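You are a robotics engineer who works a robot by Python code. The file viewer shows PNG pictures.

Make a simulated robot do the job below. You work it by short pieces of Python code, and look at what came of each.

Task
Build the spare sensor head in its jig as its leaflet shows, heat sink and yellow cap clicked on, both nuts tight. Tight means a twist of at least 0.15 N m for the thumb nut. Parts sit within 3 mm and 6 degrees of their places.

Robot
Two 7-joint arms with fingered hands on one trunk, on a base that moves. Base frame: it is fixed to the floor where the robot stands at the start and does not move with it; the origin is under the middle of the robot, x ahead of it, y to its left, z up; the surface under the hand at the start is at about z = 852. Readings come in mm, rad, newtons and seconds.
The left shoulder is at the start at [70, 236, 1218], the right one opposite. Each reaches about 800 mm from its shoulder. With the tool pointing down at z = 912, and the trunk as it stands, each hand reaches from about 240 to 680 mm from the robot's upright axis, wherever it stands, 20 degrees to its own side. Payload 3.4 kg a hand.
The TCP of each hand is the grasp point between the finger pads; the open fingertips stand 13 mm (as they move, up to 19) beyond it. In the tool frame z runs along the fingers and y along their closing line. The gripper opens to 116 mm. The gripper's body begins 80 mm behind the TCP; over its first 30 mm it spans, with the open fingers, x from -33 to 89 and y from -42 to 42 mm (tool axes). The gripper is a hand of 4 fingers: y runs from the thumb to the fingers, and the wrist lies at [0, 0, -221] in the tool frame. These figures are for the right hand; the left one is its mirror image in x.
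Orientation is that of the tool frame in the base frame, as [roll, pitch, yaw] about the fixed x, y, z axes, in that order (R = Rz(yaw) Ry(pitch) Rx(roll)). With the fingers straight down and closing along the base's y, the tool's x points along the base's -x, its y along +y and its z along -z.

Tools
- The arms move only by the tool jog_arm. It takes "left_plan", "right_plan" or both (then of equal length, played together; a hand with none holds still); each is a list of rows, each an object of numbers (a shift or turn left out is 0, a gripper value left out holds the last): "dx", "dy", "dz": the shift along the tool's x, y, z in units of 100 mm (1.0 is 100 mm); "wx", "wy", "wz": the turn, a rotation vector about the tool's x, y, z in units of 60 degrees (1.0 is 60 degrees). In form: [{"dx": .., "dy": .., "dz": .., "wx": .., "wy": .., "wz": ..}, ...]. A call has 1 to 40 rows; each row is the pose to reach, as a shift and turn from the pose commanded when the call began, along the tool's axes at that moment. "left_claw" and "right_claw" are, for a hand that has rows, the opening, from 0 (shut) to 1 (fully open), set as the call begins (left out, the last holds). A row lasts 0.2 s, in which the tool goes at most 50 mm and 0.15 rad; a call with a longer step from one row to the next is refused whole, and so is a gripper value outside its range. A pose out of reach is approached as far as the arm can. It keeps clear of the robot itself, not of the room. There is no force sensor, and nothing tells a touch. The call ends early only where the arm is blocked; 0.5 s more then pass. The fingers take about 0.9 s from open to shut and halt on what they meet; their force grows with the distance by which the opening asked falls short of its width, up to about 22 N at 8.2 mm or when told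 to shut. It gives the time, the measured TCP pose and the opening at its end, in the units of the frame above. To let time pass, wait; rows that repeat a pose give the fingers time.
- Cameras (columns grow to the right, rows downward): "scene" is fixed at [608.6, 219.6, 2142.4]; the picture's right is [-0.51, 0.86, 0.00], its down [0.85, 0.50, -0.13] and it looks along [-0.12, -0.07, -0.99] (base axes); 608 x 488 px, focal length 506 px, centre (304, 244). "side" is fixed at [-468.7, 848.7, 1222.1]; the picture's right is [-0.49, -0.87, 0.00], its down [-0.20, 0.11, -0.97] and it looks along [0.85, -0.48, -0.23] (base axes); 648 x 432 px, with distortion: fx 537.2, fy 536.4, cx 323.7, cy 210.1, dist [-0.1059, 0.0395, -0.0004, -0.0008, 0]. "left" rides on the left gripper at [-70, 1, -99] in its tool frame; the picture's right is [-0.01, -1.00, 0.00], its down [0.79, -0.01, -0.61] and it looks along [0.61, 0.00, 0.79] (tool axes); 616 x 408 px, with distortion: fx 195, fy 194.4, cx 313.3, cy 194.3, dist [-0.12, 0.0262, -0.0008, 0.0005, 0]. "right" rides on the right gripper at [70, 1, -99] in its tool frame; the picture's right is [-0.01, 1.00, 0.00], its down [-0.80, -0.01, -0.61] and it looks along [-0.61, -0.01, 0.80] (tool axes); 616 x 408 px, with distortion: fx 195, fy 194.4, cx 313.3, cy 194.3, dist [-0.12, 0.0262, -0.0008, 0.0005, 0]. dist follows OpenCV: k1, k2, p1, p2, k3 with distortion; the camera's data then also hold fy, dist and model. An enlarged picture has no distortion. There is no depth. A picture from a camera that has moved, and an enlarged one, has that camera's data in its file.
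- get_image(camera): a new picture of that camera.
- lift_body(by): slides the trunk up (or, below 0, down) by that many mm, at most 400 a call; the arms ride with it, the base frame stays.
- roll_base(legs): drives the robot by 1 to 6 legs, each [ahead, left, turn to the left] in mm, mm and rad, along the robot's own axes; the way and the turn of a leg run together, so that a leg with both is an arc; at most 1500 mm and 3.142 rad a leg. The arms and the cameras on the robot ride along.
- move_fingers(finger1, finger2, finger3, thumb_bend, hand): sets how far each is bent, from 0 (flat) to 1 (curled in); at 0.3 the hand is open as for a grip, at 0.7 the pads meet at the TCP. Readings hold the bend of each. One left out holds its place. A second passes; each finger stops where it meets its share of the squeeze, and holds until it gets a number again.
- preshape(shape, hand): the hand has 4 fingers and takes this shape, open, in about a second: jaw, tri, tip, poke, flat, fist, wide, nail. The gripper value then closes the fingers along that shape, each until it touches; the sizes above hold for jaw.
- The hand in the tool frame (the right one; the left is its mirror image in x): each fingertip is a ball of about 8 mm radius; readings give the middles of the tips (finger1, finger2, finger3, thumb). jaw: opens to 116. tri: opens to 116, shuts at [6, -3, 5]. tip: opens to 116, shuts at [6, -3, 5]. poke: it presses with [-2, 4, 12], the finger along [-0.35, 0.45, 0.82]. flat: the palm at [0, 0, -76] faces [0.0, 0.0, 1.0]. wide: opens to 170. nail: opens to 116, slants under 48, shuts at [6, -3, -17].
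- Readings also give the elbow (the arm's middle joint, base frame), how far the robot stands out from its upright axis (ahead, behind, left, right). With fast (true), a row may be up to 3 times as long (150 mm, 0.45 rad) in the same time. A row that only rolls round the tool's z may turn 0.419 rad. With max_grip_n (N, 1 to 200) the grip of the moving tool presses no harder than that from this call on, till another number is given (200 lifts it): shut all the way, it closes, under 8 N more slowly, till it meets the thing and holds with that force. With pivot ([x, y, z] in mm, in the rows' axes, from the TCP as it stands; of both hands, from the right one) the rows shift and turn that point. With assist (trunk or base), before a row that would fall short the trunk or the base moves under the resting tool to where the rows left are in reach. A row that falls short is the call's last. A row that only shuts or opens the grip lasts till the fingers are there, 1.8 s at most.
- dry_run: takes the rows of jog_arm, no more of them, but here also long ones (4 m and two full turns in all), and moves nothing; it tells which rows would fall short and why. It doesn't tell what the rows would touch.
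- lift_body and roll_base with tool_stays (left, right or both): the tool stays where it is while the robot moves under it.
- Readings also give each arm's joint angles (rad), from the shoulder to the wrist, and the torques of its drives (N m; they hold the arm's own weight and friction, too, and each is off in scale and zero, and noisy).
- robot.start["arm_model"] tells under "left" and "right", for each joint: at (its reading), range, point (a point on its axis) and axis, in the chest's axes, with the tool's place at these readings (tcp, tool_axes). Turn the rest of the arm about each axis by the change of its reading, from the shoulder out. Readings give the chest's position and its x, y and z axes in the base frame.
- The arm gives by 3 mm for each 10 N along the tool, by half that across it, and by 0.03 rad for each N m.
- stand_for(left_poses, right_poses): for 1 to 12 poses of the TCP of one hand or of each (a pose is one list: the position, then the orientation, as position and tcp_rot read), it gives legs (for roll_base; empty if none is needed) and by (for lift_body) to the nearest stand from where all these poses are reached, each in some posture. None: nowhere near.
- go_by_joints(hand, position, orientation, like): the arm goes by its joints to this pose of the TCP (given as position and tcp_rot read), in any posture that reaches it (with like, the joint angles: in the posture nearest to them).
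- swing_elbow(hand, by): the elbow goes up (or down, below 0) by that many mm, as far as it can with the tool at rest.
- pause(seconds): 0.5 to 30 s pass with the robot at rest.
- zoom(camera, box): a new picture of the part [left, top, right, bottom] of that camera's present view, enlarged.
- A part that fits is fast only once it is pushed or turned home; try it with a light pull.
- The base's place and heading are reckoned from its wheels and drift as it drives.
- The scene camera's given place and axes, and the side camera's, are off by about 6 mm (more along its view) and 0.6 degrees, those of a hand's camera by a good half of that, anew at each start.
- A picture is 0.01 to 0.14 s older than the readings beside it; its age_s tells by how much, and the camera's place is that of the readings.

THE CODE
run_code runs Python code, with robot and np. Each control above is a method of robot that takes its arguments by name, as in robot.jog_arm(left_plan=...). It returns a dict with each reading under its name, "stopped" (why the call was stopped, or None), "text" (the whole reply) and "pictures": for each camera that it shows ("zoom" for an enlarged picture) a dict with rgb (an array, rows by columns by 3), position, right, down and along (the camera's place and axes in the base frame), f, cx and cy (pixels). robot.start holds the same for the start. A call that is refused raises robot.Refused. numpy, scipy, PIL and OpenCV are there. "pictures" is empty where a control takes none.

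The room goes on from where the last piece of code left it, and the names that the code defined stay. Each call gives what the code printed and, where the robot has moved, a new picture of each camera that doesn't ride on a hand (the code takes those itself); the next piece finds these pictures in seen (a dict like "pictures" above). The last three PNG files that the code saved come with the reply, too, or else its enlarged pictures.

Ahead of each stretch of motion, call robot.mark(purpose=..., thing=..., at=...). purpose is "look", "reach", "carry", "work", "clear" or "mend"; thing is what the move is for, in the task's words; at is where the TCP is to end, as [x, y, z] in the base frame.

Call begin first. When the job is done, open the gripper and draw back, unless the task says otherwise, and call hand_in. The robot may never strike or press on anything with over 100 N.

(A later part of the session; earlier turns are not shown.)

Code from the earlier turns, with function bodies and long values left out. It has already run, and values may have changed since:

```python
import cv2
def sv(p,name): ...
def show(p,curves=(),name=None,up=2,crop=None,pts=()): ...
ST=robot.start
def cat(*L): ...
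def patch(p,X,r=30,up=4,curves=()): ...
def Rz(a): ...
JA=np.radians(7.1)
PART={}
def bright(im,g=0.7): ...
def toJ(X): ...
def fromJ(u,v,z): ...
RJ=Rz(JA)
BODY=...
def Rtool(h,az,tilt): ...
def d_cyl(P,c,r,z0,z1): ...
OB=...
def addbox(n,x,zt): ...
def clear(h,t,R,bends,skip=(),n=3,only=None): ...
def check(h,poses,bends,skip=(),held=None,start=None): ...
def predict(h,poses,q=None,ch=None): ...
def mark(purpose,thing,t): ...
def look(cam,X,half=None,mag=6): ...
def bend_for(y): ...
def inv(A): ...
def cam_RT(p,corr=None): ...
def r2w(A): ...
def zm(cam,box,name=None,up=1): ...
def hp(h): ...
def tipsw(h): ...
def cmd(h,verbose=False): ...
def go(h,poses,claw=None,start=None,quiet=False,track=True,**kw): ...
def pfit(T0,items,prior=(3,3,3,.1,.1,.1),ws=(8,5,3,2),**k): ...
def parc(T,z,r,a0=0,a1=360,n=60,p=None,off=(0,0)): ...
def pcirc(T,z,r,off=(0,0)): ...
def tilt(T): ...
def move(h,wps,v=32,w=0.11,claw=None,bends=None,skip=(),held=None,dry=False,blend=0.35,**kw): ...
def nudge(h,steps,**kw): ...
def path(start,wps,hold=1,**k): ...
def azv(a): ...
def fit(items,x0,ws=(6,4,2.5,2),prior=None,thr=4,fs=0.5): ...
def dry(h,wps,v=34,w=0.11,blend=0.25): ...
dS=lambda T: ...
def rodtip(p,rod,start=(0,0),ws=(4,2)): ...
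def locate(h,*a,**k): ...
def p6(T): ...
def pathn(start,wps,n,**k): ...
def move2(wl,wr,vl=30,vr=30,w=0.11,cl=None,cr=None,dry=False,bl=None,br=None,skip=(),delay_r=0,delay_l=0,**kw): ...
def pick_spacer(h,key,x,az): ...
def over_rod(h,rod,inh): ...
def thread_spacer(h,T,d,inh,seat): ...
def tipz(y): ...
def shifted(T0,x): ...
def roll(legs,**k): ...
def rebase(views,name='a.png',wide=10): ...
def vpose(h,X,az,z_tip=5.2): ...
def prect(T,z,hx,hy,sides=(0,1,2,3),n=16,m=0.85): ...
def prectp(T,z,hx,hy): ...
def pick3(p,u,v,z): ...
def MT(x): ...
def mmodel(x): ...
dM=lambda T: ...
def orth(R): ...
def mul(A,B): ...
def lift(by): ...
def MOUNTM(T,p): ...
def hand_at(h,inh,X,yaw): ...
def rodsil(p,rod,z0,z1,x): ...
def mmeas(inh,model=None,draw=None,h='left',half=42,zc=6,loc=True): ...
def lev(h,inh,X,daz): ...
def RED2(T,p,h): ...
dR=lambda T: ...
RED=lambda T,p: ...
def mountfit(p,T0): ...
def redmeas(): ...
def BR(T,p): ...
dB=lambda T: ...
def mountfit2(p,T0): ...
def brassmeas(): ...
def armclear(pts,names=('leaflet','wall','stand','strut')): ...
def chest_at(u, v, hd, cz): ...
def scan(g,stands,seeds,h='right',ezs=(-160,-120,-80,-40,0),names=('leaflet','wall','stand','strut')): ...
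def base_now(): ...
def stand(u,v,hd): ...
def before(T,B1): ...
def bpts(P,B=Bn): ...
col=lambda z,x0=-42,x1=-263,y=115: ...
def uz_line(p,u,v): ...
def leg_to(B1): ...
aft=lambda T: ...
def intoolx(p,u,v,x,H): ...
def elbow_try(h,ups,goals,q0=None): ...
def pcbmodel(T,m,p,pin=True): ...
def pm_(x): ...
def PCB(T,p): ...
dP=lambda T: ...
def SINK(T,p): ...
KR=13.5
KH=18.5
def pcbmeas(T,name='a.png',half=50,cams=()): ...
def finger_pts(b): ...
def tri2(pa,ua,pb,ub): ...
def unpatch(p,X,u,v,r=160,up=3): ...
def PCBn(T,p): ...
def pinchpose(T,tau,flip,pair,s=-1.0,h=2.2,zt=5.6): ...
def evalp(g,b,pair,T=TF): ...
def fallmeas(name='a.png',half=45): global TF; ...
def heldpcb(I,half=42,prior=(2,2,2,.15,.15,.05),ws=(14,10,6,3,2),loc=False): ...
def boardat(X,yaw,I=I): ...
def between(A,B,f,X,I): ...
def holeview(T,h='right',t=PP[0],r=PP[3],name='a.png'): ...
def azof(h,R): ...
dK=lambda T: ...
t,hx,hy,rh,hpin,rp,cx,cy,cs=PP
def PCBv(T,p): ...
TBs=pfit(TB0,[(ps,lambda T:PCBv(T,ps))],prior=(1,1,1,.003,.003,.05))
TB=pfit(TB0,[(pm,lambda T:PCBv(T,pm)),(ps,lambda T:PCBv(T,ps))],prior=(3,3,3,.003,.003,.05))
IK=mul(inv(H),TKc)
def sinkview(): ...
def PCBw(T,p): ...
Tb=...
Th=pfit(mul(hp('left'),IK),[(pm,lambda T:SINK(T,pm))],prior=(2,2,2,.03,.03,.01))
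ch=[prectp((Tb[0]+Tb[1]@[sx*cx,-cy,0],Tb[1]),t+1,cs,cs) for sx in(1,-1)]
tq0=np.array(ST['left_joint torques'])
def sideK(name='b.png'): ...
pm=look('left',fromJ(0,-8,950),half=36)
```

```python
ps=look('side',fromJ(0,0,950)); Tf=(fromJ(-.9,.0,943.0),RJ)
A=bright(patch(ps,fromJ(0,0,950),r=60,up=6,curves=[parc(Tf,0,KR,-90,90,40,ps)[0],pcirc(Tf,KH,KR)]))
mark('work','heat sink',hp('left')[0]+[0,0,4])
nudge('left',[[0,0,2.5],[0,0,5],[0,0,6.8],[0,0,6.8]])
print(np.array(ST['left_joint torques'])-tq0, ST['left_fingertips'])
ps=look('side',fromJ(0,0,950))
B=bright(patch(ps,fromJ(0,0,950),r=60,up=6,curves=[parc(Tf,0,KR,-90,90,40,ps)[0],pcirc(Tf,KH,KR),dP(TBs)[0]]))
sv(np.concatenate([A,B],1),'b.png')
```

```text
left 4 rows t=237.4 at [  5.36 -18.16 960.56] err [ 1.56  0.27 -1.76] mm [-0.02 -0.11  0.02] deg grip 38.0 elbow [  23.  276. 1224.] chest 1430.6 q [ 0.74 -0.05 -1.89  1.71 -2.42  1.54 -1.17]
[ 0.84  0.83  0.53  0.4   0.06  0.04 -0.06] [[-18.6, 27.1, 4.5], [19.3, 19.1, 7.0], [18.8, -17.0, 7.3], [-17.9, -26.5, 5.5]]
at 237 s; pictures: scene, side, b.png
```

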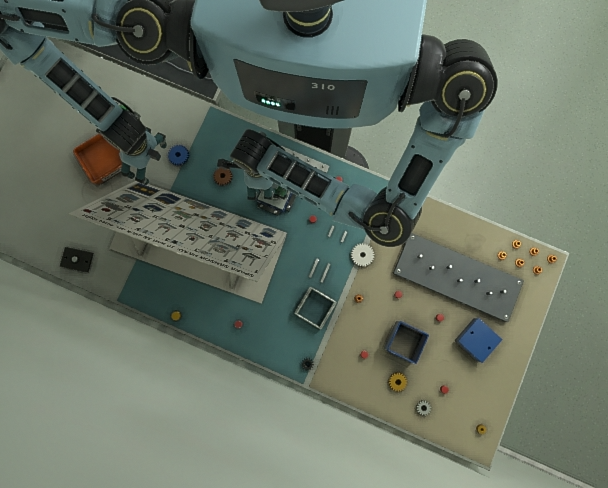

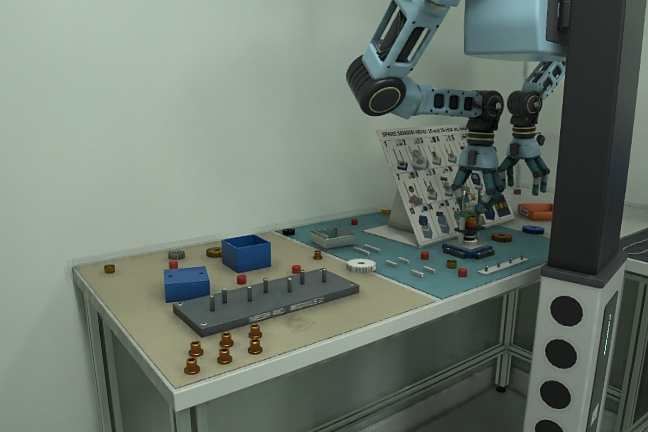

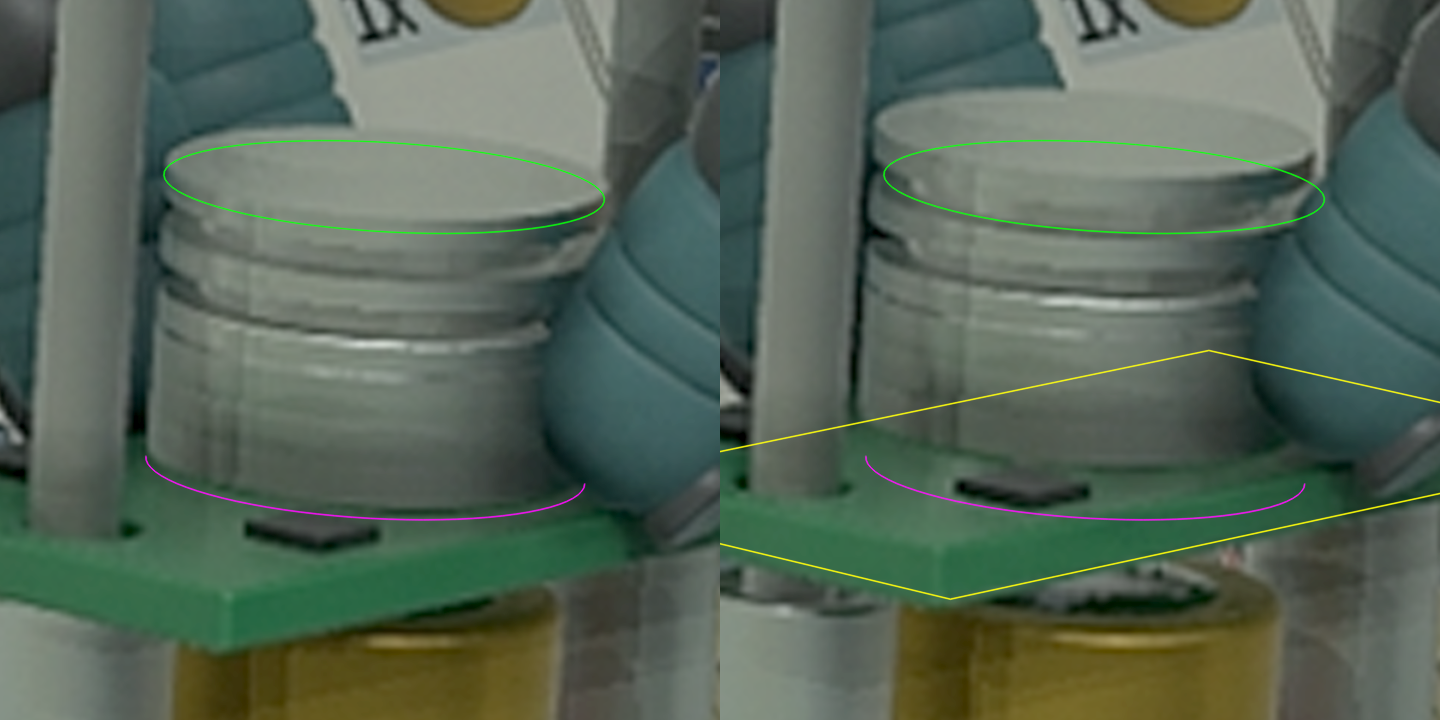

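```python
H=hp('left'); pm=look('left',fromJ(0,-12,947),half=10)
sv(bright(show(pm,[],up=2)),'a.png')
ps=look('side',fromJ(0,0,950))
Tb2=pfit((TBs[0]+[0,0,3],TBs[1]),[(ps,lambda T:cat(prect(T,4.0,hx,hy,sides=(1,2)),prect(T,0,hx,hy,sides=(1,2))))],prior=(1,1,1,.02,.02,.03),thr=2); print(fit.info,toJ(Tb2[0]),tilt(Tb2))
Tk2=(Tb2[0]+Tb2[1][:,2]*4.0,Tb2[1])
sv(bright(patch(ps,fromJ(0,0,952),r=70,up=8,curves=[parc(Tk2,0,KR,-90,90,40,ps)[0],pcirc(Tk2,KH,KR),prectp(Tb2,4,hx,hy)])),'b.png')
```

```text
[(55, 64, 0.49)] [ -0.57   0.4  942.08] [0.54 0.22]
at 237 s; pictures: a.png, b.png
```

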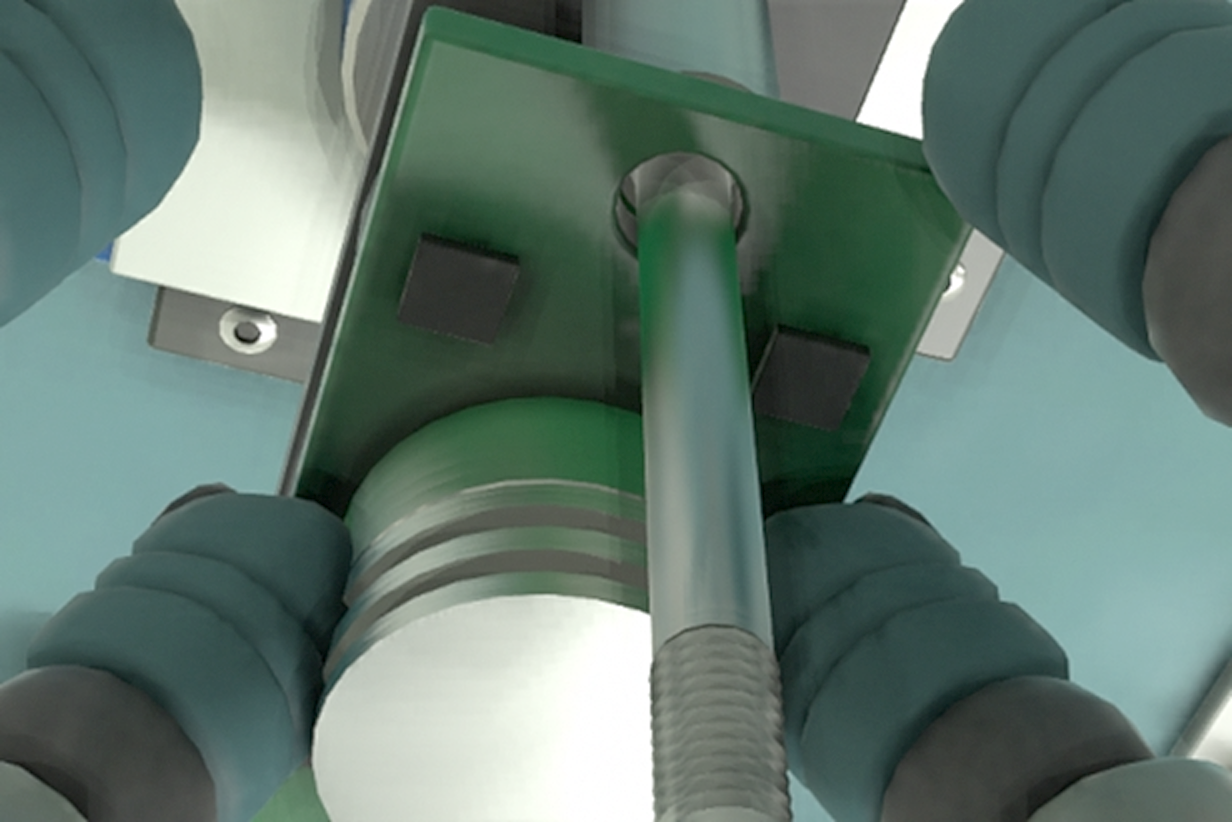

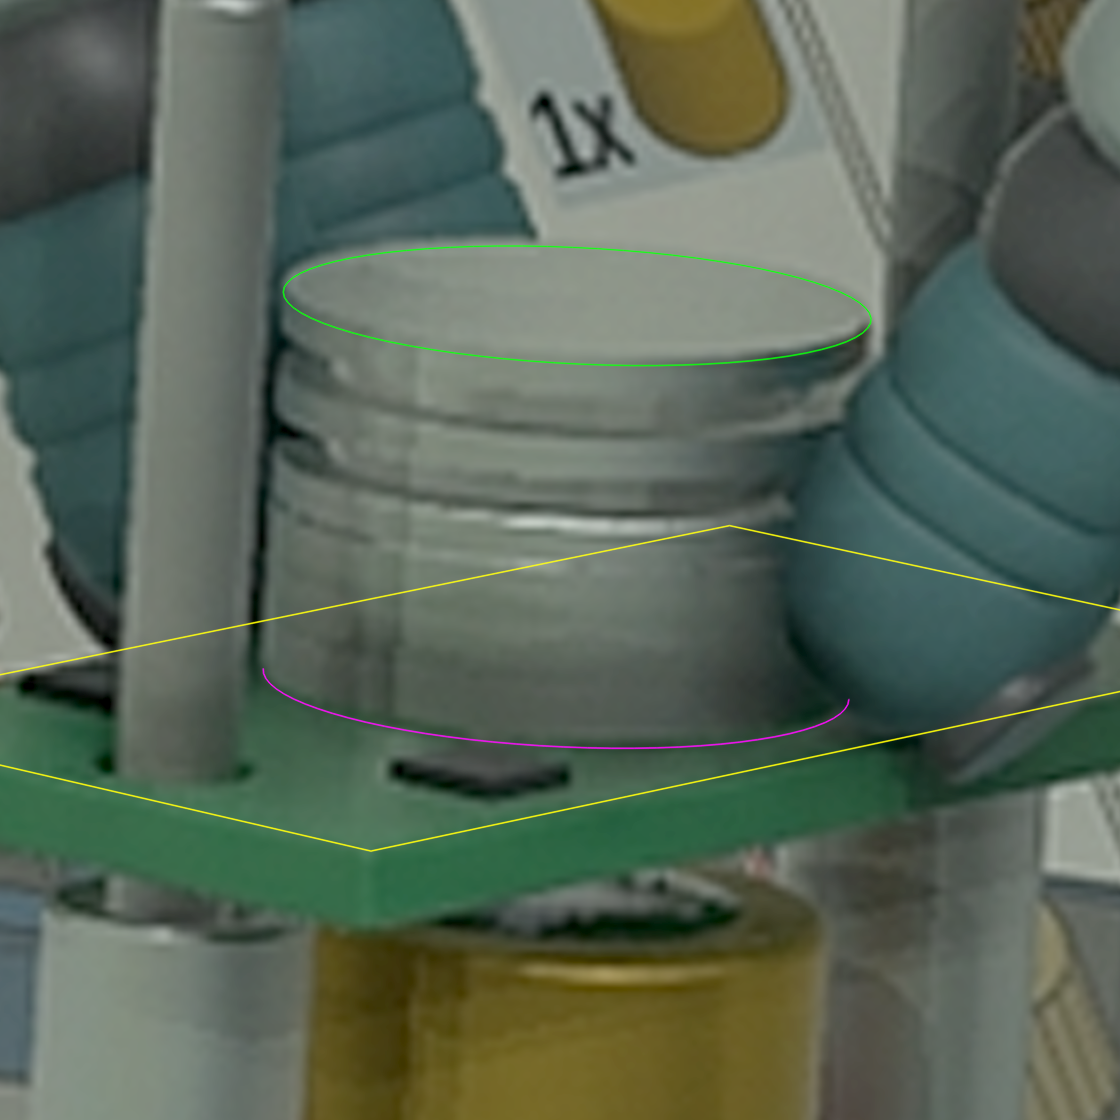

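```python
print(PART)
print(BODY.shape, BODY.min(0), BODY.max(0))
for k in ['o%d'%i for i in range(15)]:
    try: 
        c=[c.cell_contents for c in OB[k].__closure__]; print(k,OB[k].__code__.co_freevars,c, toJ([c[1],c[2],0]))
    except Exception as e: print(k,e)
import os; print([f for f in os.listdir('.') if f.endswith('.png')])
p=look('side',fromJ(220,450,880),half=50); p2=look('scene',fromJ(220,450,880),half=70)
sv(bright(np.concatenate([p['rgb'][:432,:608],p2['rgb'][:432,:608]],1)),'a.png')
p=zm('side',[372,120,520,250]); sv(bright(cv2.resize(p['rgb'],None,fx=2,fy=2,interpolation=cv2.INTER_CUBIC)),'b.png')
```

```text
{'ring': array([702.04, 206.25, 865.01,  19.05, 852.45]), 'lens': array([252.15, 332.27, 883.51,  14.36, 852.  ]), 'red': array([ 307.51, -146.91,  863.77,   13.13,  851.59]), 'brass': array([710.02, 147.08, 868.98,  12.88, 857.17]), 'sink': array([573.8 , 387.43, 870.66,  13.61, 852.07]), 'nut1': array([319.95,  96.21, 864.49,  10.28, 851.39]), 'nut2': array([632.93, 729.77, 864.78,  10.18, 851.6 ]), 'cap': array([782.81, -63.94, 864.66,  10.5 , 851.18]), 'sp1': array([272.74, -65.68, 884.69,   6.13, 855.43]), 'sp2': array([267.64, -23.79, 884.73,   6.17, 855.74]), 'sp3': array([262.45,  18.03, 884.96,   6.21, 855.7 ]), 'sp4': array([257.24,  59.73, 885.63,   6.01, 855.52]), 'mount': array([688.28, 396.1 , 857.  ,   0.7 ,  17.35,  34.12]), 'pcb': array([ 796.66, -233.05,  857.  ,    0.12,   17.13,   33.54]), 'plate': array([ 793.03, -363.7 ,  858.  ,    0.32,   25.96,   36.93]), 'tube': array([544.9 , 463.81, 903.73,   0.09,  37.85,  37.69, 850.52]), 'frame': array([584.05, 229.91, 880.44,  -0.  ,  37.56,  39.18, 857.32]), 'lid': array([447.82, 619.17, 886.13,  -0.22,  38.79,  38.69, 852.  ])}
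(2097, 4) [ -50.  -42. -221.   -0.] [ 89.  42. -77.  62.]
o0 ('r', 'x', 'y', 'zt') [9, np.float64(268.6714162867604), np.float64(115.09856455964632), 866] [-96.99 138.65   0.  ]
o1 ('r', 'x', 'y', 'zt') [9, np.float64(392.38239640530713), np.float64(109.1173577632311), 866] [ 25.04 117.42   0.  ]
o2 ('r', 'x', 'y', 'zt') [9, np.float64(721.5378336265198), np.float64(84.09414193290002), 866] [348.58  51.91   0.  ]
o3 ('r', 'x', 'y', 'zt') [9, np.float64(449.2499051987272), np.float64(392.1194107432706), 866] [116.45 391.23   0.  ]
o4 ('r', 'x', 'y', 'zt') [9, np.float64(624.4892978287768), np.float64(393.04405701886964), 866] [290.46 370.48   0.  ]
o5 ('r', 'x', 'y', 'zt') [9, np.float64(448.03011871231024), np.float64(512.2091120909129), 866] [130.08 510.55   0.  ]
o6 ('r', 'x', 'y', 'zt') [9, np.float64(597.5148577329039), np.float64(604.6625783040987), 866] [289.85 583.81   0.  ]
o7 ('r', 'x', 'y', 'zt') [30, np.float64(408.9989132380055), np.float64(264.5605029533409), 864] [ 60.74 269.62   0.  ]
o8 ('r', 'x', 'y', 'zt') [17, np.float64(714.592669624742), np.float64(284.2676676547898), 864] [366.43 251.4    0.  ]
o9 ('r', 'x', 'y', 'zt') [25, np.float64(639.8292237862115), np.float64(496.0622650178751), 864] [318.41 470.82   0.  ]
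o10 ('r', 'x', 'y', 'zt') [19, np.float64(661.6050001810999), np.float64(581.381882988286), 864] [350.57 552.79   0.  ]
o11 ('r', 'x', 'y', 'zt') [10, np.float64(510.6217185581389), np.float64(313.23120455575634), 869] [167.6  305.36   0.  ]
o12 ('r', 'x', 'y', 'zt') [25, np.float64(413.26634667711494), np.float64(-152.20213623942138), 864] [  13.46 -144.47    0.  ]
o13 ('r', 'x', 'y', 'zt') [28, np.float64(425.2292287811225), np.float64(-284.53192934519984), 864] [   8.98 -277.27    0.  ]
o14 ('r', 'x', 'y', 'zt') [20, np.float64(403.4446245291879), np.float64(-475.8423983501833), 864] [ -36.29 -464.42    0.  ]
['a.png', 'c.png', 'b.png']
at 237 s; pictures: a.png, b.png
```

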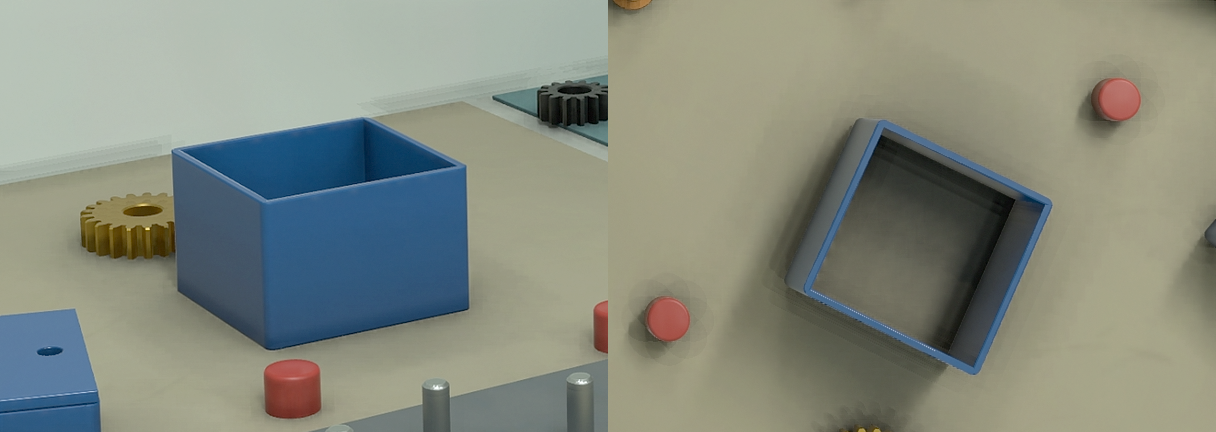

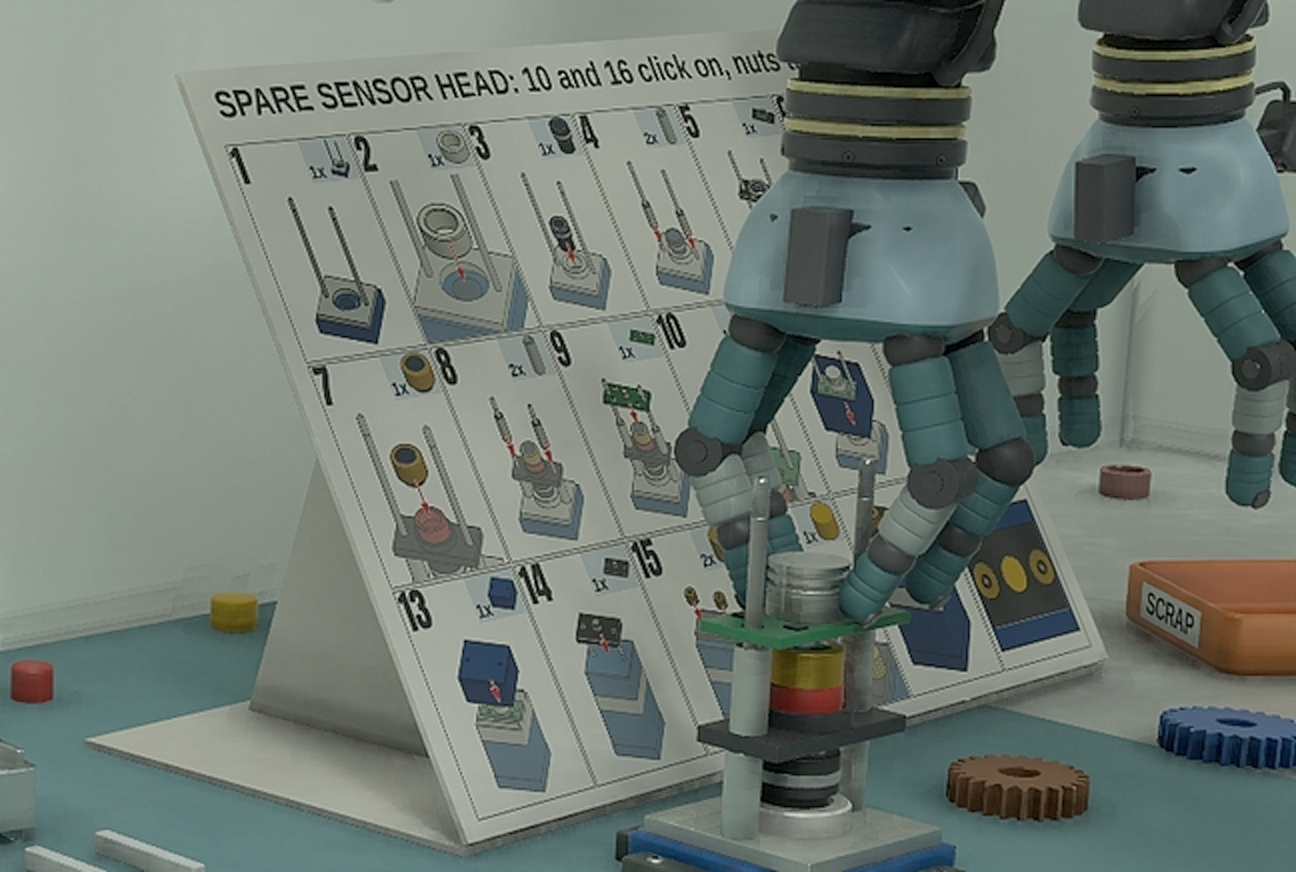

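```python
OB['sink']=lambda P:d_cyl(P,fromJ(-0.7,0.3,0)[:2],13.6,943,962)
x=PART['tube']; TT=(np.array([x[0],x[1],851.5]),Rz(x[3])); TH=52.2
def boxgrip(h,T,az,tl,g,zmid):
    """az in the part's frame"""
    yawJ=np.degrees(np.arctan2(T[1][1,0],T[1][0,0])-JA); R=Rtool(h,az+yawJ,tl)
    mid=T[0]+azv(az+yawJ)*g+[0,0,zmid]; return mid-R[:,2]*5.5,R
bt=[bend_for(46.7)]*4
for tl,g,up in ((45,14,6),(50,15,6),(40,14,6)):
    zm_=TH-up-19*np.sin(np.radians(tl))
    Gp=boxgrip('left',TT,180,tl,g,zm_); Gs=boxgrip('left',(fromJ(0,0,868),RJ),90,tl,g,zm_)
    print(tl,'pick',clear('left',*Gp,[.3]*4,skip=('tube',)),'\n  seat',clear('left',*Gs,bt),'\n  seat open',clear('left',*Gs,[.35]*4))
tl,g=45,14; zm_=TH-6-19*np.sin(np.radians(tl))
Gp=boxgrip('left',TT,180,tl,g,zm_); Gs=boxgrip('left',(fromJ(0,0,868),RJ),90,tl,g,zm_); Gh=(Gs[0]+[0,0,138],Gs[1])
HL=hp('left'); pre=(Gp[0]-Gp[1][:,2]*30+[0,0,45],Gp[1])
w_in=[(HL[0]+[0,0,58],HL[1]),(fromJ(60,190,1022),Rtool('left',135,15)),pre]
move('left',w_in,v=34,bends=[.42]*4,dry=True)
w_all=w_in+[Gp,(Gp[0]+[0,0,50],Gp[1]),(fromJ(100,230,1040),Rtool('left',130,45)),Gh,Gs]
print(dry('left',w_all,v=48,w=0.148))
pp=path(HL,w_all,v=34); 
for i in range(0,len(pp),4):
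    qq,e,pts=predict('left',pp[:i+1]); print(i,toJ(pp[i][0]).round(0),qq.round(2),round(e,1),toJ(r2w((pts[3],np.eye(3)))[0]).round(0))
```

```text
45 pick [(11.0, 'table', [19.0, 66.0, 5.0]), (32.9, 'o5', [19.0, 56.0, -33.0]), (37.9, 'rig', [50.0, -10.0, -96.0])] 
  seat [(10.4, 'base', [19.0, -47.0, 5.0]), (16.5, 'jigbars', [19.0, 47.0, 5.0]), (18.7, 'rodL', [-58.0, 0.0, -92.0])] 
  seat open [(17.4, 'jigbars', [19.0, -59.0, 5.0]), (18.7, 'rodL', [-58.0, 0.0, -92.0]), (19.6, 'base', [19.0, -59.0, 5.0])]
50 pick [(8.8, 'table', [19.0, 66.0, 5.0]), (27.3, 'rig', [50.0, -10.0, -105.0]), (27.6, 'o5', [19.0, 54.0, -42.0])] 
  seat [(8.6, 'base', [19.0, 47.0, 5.0]), (14.3, 'jigbars', [19.0, 47.0, 5.0]), (21.0, 'mount', [-19.0, -47.0, 5.0])] 
  seat open [(15.2, 'jigbars', [19.0, 59.0, 5.0]), (18.5, 'base', [19.0, 59.0, 5.0]), (22.3, 'pcb', [-19.0, -44.0, -58.0])]
40 pick [(13.5, 'table', [19.0, 66.0, 5.0]), (36.9, 'o5', [19.0, 58.0, -26.0]), (44.1, 'o3', [19.0, -56.0, -33.0])] 
  seat [(11.6, 'rodL', [-33.0, -2.0, -77.0]), (12.4, 'base', [19.0, -47.0, 5.0]), (19.0, 'jigbars', [19.0, 47.0, 5.0])] 
  seat open [(11.6, 'rodL', [-33.0, -2.0, -77.0]), (19.8, 'jigbars', [19.0, -59.0, 5.0]), (20.9, 'base', [19.0, -59.0, 5.0])]
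clear [(11.6, 'rodL', 5, [-19.0, -49.0, 5.0]), (19.7, 'pcb', 0, [-19.0, -49.0, 5.0]), (21.3, 'rodR', 4, [-19.0, -49.0, 5.0]), (26.4, 'sink', 0, [19.0, -49.0, 5.0])]
21 every row is in reach [-0.2   1.08 -0.54  1.74 -2.84  0.27 -0.89] 3.5 elbow [-220.  494. 1289.]
(32, 'every row is in reach')
0 [  5. -18. 966.] [ 0.75 -0.04 -1.88  1.74 -2.41  1.55 -1.17] 0.0 [  24.  274. 1227.]
4 [  21.   41. 1020.] [ 0.84  0.24 -1.78  2.1  -2.42  1.6  -1.05] 0.0 [  23.  352. 1245.]
8 [  57.  171. 1019.] [ 0.85  0.9  -1.74  2.37 -2.56  1.22 -1.03] 0.0 [ -69.  492. 1302.]
12 [108. 294. 995.] [ 0.77  1.28 -1.68  2.24 -2.75  0.71 -0.88] 0.0 [-151.  531. 1354.]
16 [164. 414. 964.] [-0.17  1.18 -0.64  1.89 -2.84  0.37 -0.89] 3.5 [-216.  507. 1309.]
20 [202. 451. 912.] [-0.02  0.95 -0.71  1.52 -2.81  0.21 -0.97] 3.5 [-192.  478. 1258.]
24 [160. 359. 980.] [-0.04  1.24 -0.83  1.94 -2.74  0.21 -1.06] 3.5 [-206.  516. 1324.]
28 [ 107.  245. 1028.] [ 0.31  1.35 -1.25  2.23 -2.41  0.26 -1.55] 3.5 [-188.  529. 1354.]
32 [  50.  124. 1041.] [ 0.42  1.14 -1.41  2.33 -2.32  0.52 -1.88] 3.5 [-156.  512. 1306.]
36 [   2.   22. 1019.] [ 0.46  0.78 -1.55  2.2  -2.32  0.71 -2.05] 3.5 [-107.  457. 1240.]
40 [  0.  18. 910.] [ 0.43  0.62 -1.67  1.78 -2.18  0.46 -2.31] 3.5 [ -98.  423. 1214.]
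at 237 s; pictures: scene, side
```

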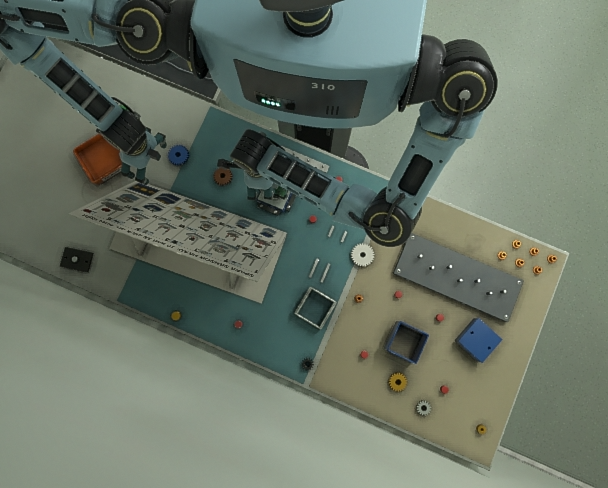

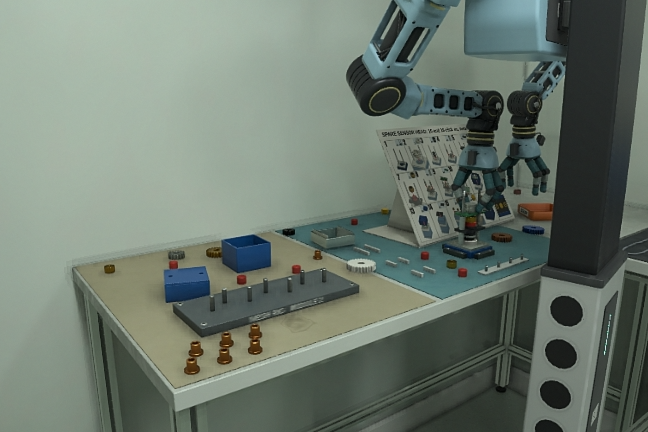

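```python
mark('work','heat sink',hp('left')[0]-[0,0,3])
nudge('left',[[0,0,-2.5],[0,0,-4.8],[0,0,-5.5]])
HL=hp('left')
w_in=[(HL[0]+[0,0,62],HL[1]),(fromJ(55,190,1022),Rtool('left',135,15)),pre]
pp=path(HL,w_in,v=34); print(check('left',pp,[.3]*4,start=HL)[:4])
mark('clear','heat sink',w_in[0][0])
C=cmd('left'); go('left',[(C[0]+[0,0,2],C[1])],claw=1.0,start=C)
print(ST['left_fingertips'])
mark('reach','blue tube',Gp[0])
move('left',w_in,v=34,bends=[.3]*4)
ps=look('side',fromJ(0,0,925)); sv(bright(show(ps,[])),'b.png')
pm=look('left',TT[0]+[0,0,35],half=62); dT=lambda T,hw=38.6,hi=36.0,H=TH:[prectp(T,H,hw,hw),prectp(T,H,hi,hi),prectp(T,0,hw,hw)]
show(pm,dT(TT),name='a.png')
```

```text
left 3 rows t=238.4 at [  4.33 -18.18 957.36] err [-0.06  0.03  1.23] mm [0.07 0.04 0.  ] deg grip 38.0 elbow [  17.  278. 1222.] chest 1430.2 q [ 0.73 -0.05 -1.88  1.7  -2.44  1.54 -1.18]
[(17.8, 'rodL', 6, [-19.0, -66.0, 5.0]), (30.4, 'rodR', 0, [-19.0, -41.0, -60.0]), (34.8, 'pcb', 0, [-19.0, -66.0, 5.0]), (35.5, 'tube', 18, [19.0, 66.0, 5.0])]
left 1 rows t=239.3 at [  3.6  -17.64 956.19] err [-0.83  0.46 -2.4 ] mm [-0.    0.01  0.07] deg grip 79.1 elbow [  17.  275. 1223.] chest 1430.1 q [ 0.73 -0.04 -1.88  1.71 -2.44  1.54 -1.18]
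[[-19.7, 44.7, 5.9], [19.6, 45.6, 5.4], [19.3, -43.1, 5.4], [-17.3, -48.1, 4.3]]
clear [(17.8, 'rodL', 6, [-19.0, -66.0, 5.0]), (30.0, 'rodR', 0, [-19.0, -41.0, -60.0]), (34.8, 'pcb', 0, [-19.0, -65.0, 2.0]), (35.5, 'tube', 18, [19.0, 66.0, 5.0])]
left 21 rows t=244.7 at [183.51 451.12 955.01] err [ 1.92 -0.22 -0.86] mm [-0.23  0.21 -0.22] deg grip 114.2 elbow [-226.  496. 1283.] chest 1430.1 q [-0.22  1.06 -0.51  1.76 -2.79  0.3  -0.96]
at 245 s; pictures: scene, side, b.png, a.png
```

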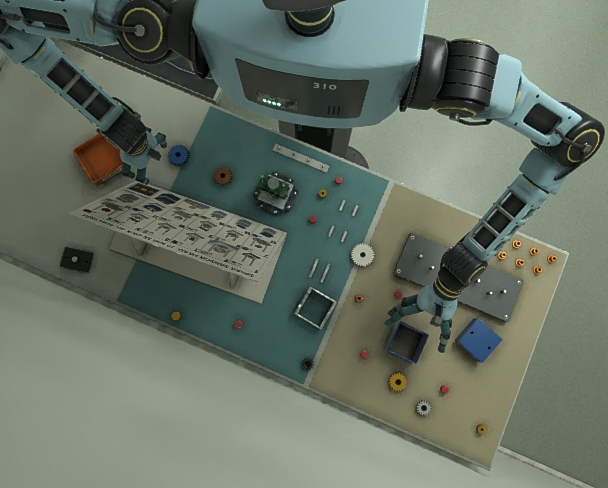

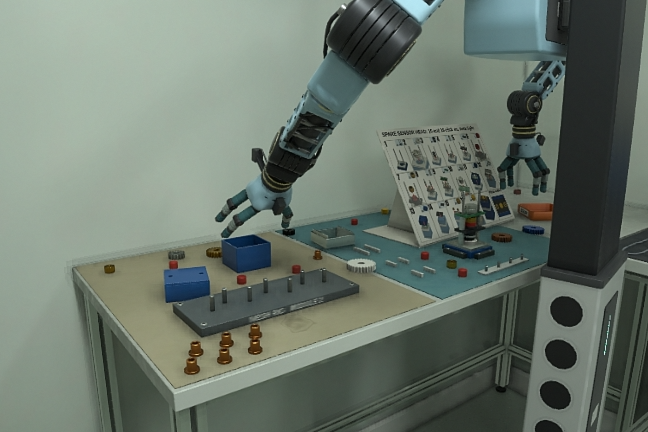

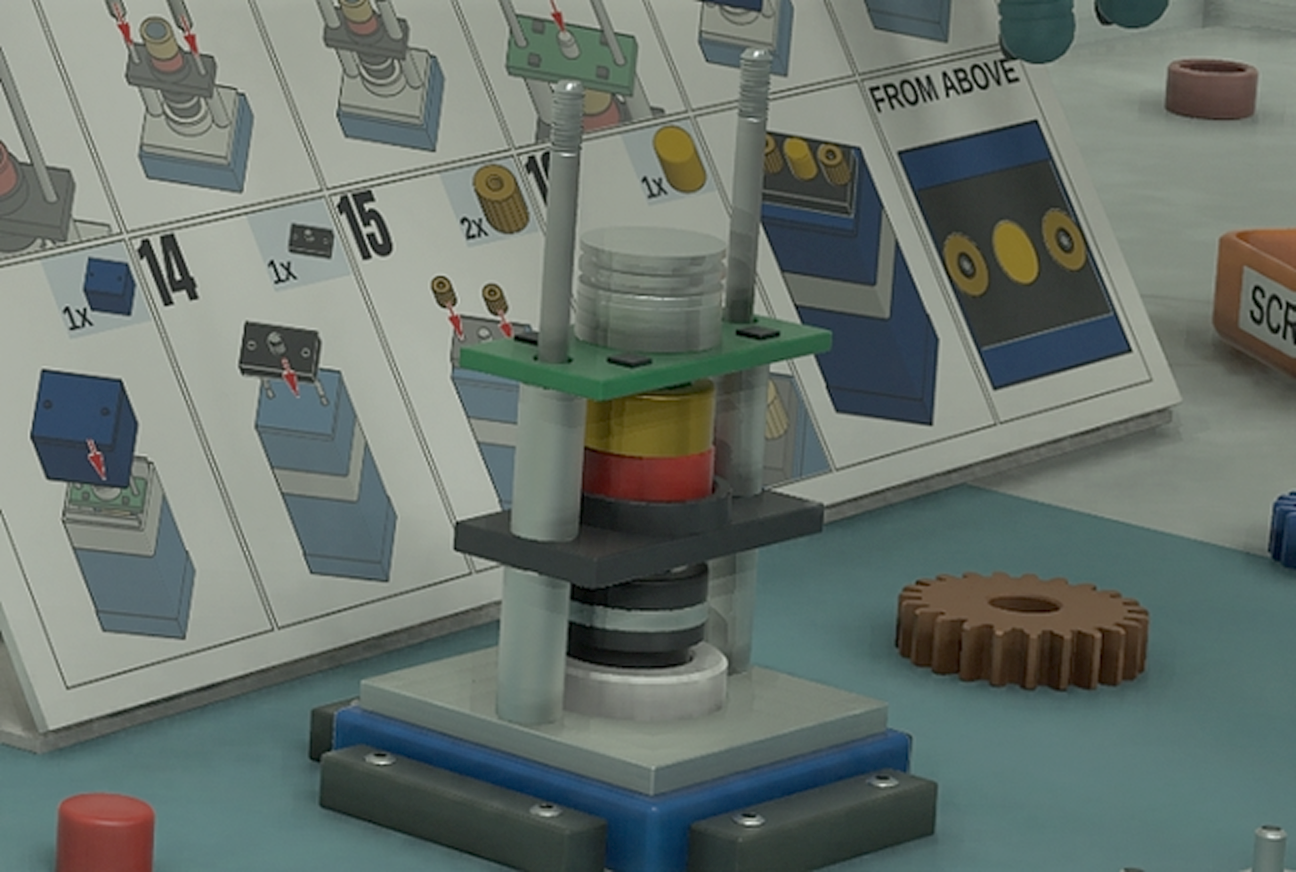

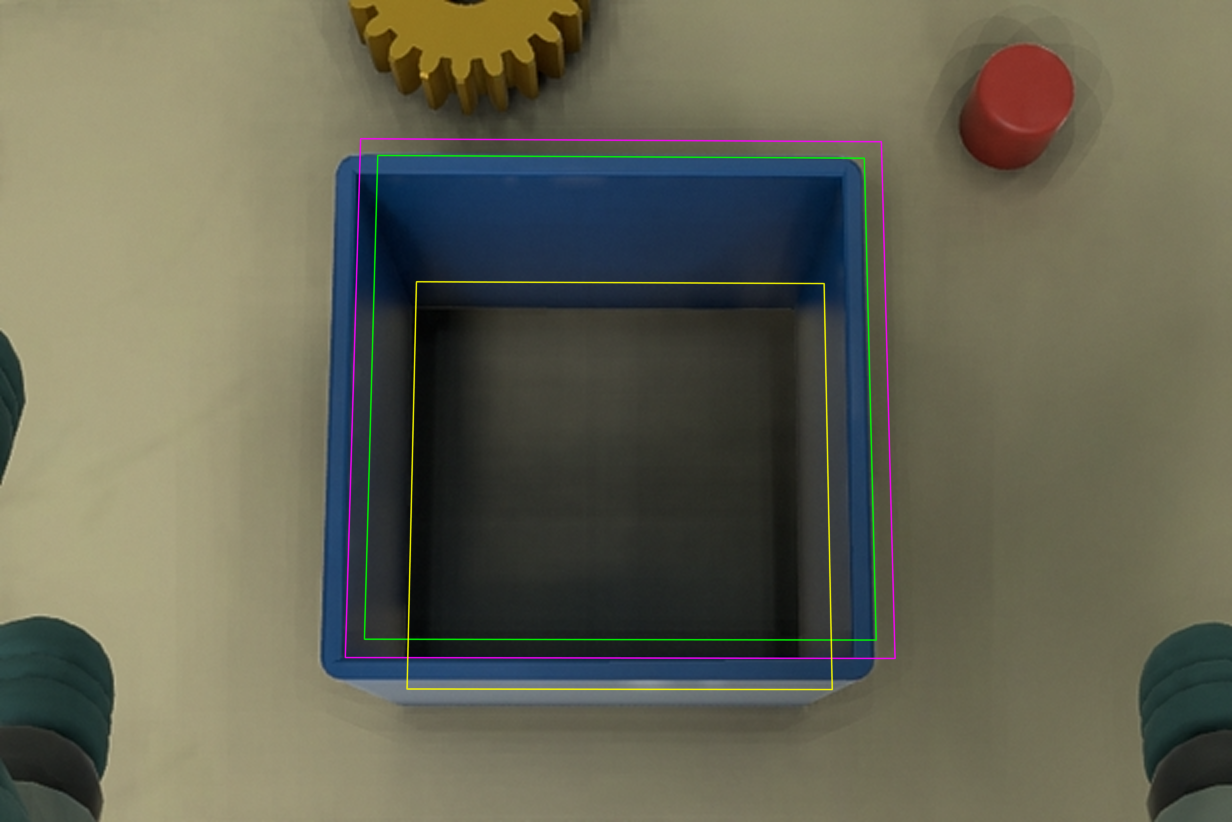

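```python
def tubem(T,hw,hi,H,p=None,low=True):
    L=[prect(T,H-.3,hw,hw,n=20,m=.8),prect(T,H,hi,hi,n=20,m=.85)]
    if low and p is not None:
        o=T[1].T@(cam_RT(p)[1]-T[0])
        for s,(ax,sg) in enumerate(((0,1),(1,1),(0,-1),(1,-1))):
            if o[ax]*sg>hw+5: L.append(prect(T,0.2,hw,hw,sides=(s,),n=14,m=.8))
            if o[ax]*sg<hi-10: L.append(prect(T,0,hi,hi,sides=(s,),n=10,m=.5))
    return cat(*L)
x0=np.r_[fromJ(217.3,453.7,851.5)[:2],PART['tube'][3],38.8,36.2,52.2]
f=lambda x:tubem((np.array([x[0],x[1],851.5]),Rz(x[2])),x[3],x[4],x[5],pm)
xt=fit([(pm,f)],x0,ws=(8,5,3,2),prior=(5,5,.1,1,1,2),thr=2); print(fit.info,toJ(np.r_[xt[:2],0]),np.degrees(xt[2]-JA),xt[3:])
TT2=(np.array([xt[0],xt[1],851.5]),Rz(xt[2])); show(pm,dT(TT2,*xt[3:])+[prectp(TT2,0,xt[4],xt[4])],name='a.png')
ps=look('side',TT2[0]+[0,0,25]); show(ps,dT(TT2,*xt[3:])+[[q] for q in tipsw('left')],name='b.png')
```

```text
[(202, 204, 0.41)] [217.88 453.83   0.  ] -2.0471272097639517 [39.12 36.03 51.39]
at 245 s; pictures: a.png, b.png
```

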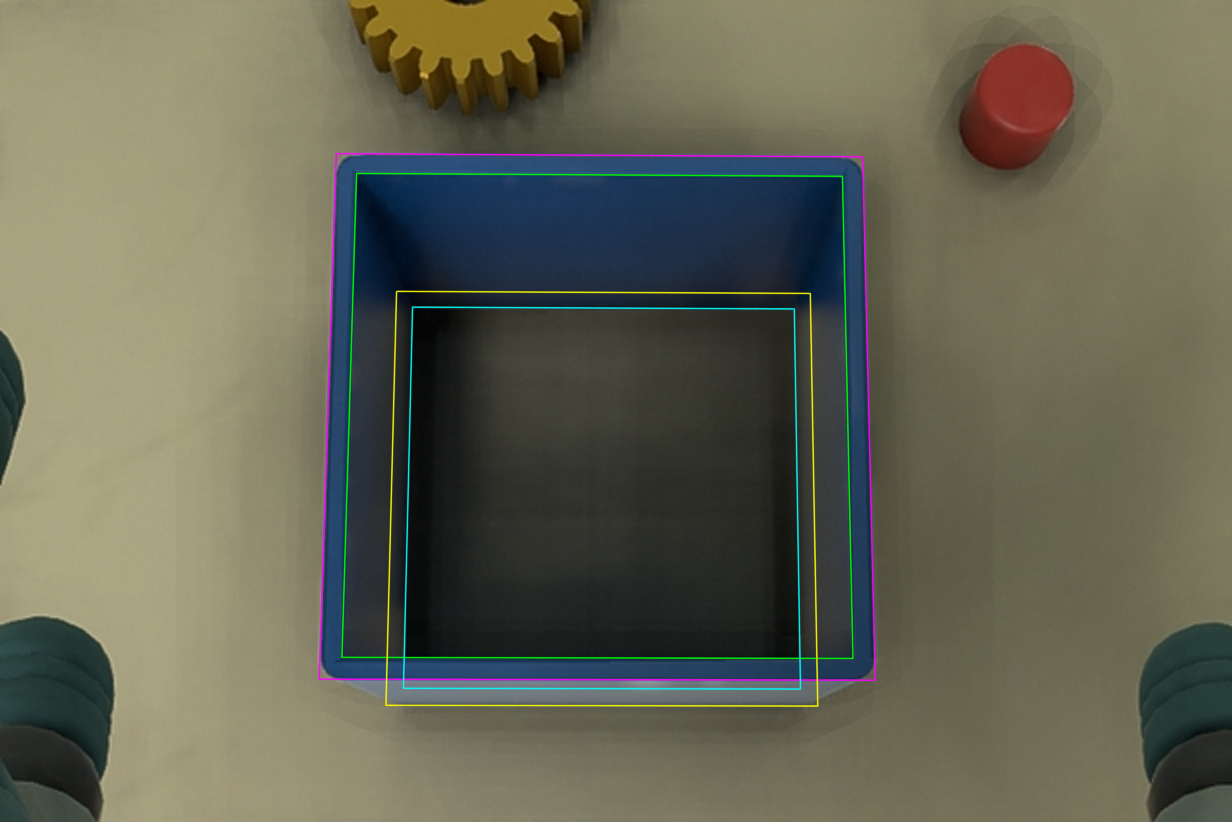

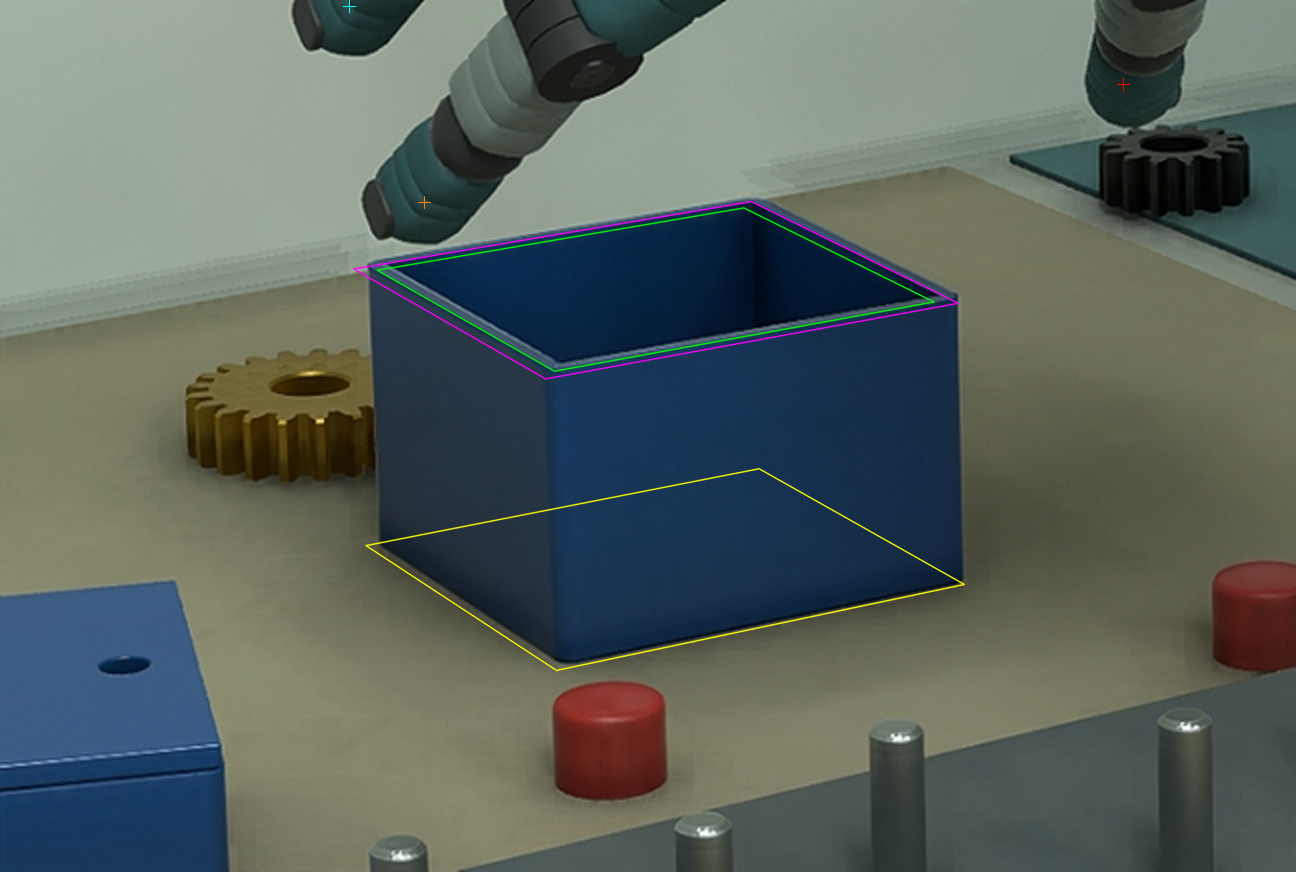

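```python
TW,TI,TH=38.9,35.9,52.0
TT=(np.array([xt[0],xt[1],852.0]),Rz(xt[2]))
zm_=TH-6.5-19*np.sin(np.radians(45)); Gp=boxgrip('left',TT,180,45,13,zm_)
addbox('tube',[xt[0],xt[1],0,xt[2],TW,TW],904)
mark('reach','blue tube',Gp[0])
move('left',[Gp],v=26,claw=0.84,bends=[bend_for(56.5)]*4)
C=cmd('left'); go('left',[C],claw=0.0,start=C)
print(ST['left_fingertips'],ST['left_bend'])
def tubemeas(I0=None,T0=None,loc=False,half=62,side=True):
    if loc: locate('left',look('left',fromJ(0,0,865),half=75))
    H=hp('left'); T0=T0 or mul(H,I0); pm=look('left',T0[0]+[0,0,40],half=half)
    T=pfit(T0,[(pm,lambda T:tubem(T,TW,TI,TH,pm))],prior=(3,3,3,.1,.1,.1),ws=(10,6,3,2),thr=2); I=mul(inv(H),T)
    print(fit.info,toJ(T[0]),'tilt',tilt(T),'yaw %.2f'%((np.degrees(np.arctan2(T[1][1,0],T[1][0,0])-JA)+45)%90-45),'torques',ST['left_joint torques'])
    show(pm,dT(T,TW,TI,TH)+[prectp(T,0,TI,TI)],name='a.png'); ps=look('side',T[0]+[0,0,20]); show(ps,dT(T,TW,TI,TH),name='b.png'); tubemeas.P=(pm,ps)
    return T,I
T,IT=tubemeas(T0=TT); print(((tipsw('left')-T[0])@T[1]).round(1))
```

```text
clear [(7.6, 'tube', 2, [19.0, 56.0, 5.0]), (10.8, 'table', 5, [19.0, 56.0, 5.0]), (31.9, 'o5', 5, [19.0, 56.0, -31.0]), (36.9, 'rig', 5, [50.0, -10.0, -96.0])]
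left 7 rows t=246.2 at [200.95 452.73 887.91] err [ 0.6  -1.65 -0.06] mm [-0.19 -0.14 -0.03] deg grip 96.7 elbow [-197.  458. 1233.] chest 1430.0 q [-0.08  0.82 -0.58  1.42 -2.58  0.18 -1.35]
left 1 rows t=247.9 at [200.96 452.75 887.95] err [ 0.21 -0.95  0.13] mm [-0.13 -0.    0.03] deg grip 71.6 elbow [-197.  458. 1233.] chest 1430.0 q [-0.08  0.82 -0.58  1.42 -2.58  0.19 -1.35]
[[-19.3, 44.5, 5.1], [18.5, 45.0, 4.7], [18.4, -43.8, 4.7], [-19.6, -43.0, 3.8]] [0.44, 0.44, 0.45, 0.46]
[(178, 190, 0.41)] [218.22 453.07 851.65] tilt [-0.44  0.08] yaw -2.08 torques [4.41, 7.5, 3.83, 2.99, -0.02, -0.65, 0.0]
[[  0.3  43.5  46.4]
 [-26.9  44.   20.1]
 [-26.6 -44.8  20.1]
 [ -0.3 -44.   47.5]]
at 248 s; pictures: scene, side, a.png, b.png
```

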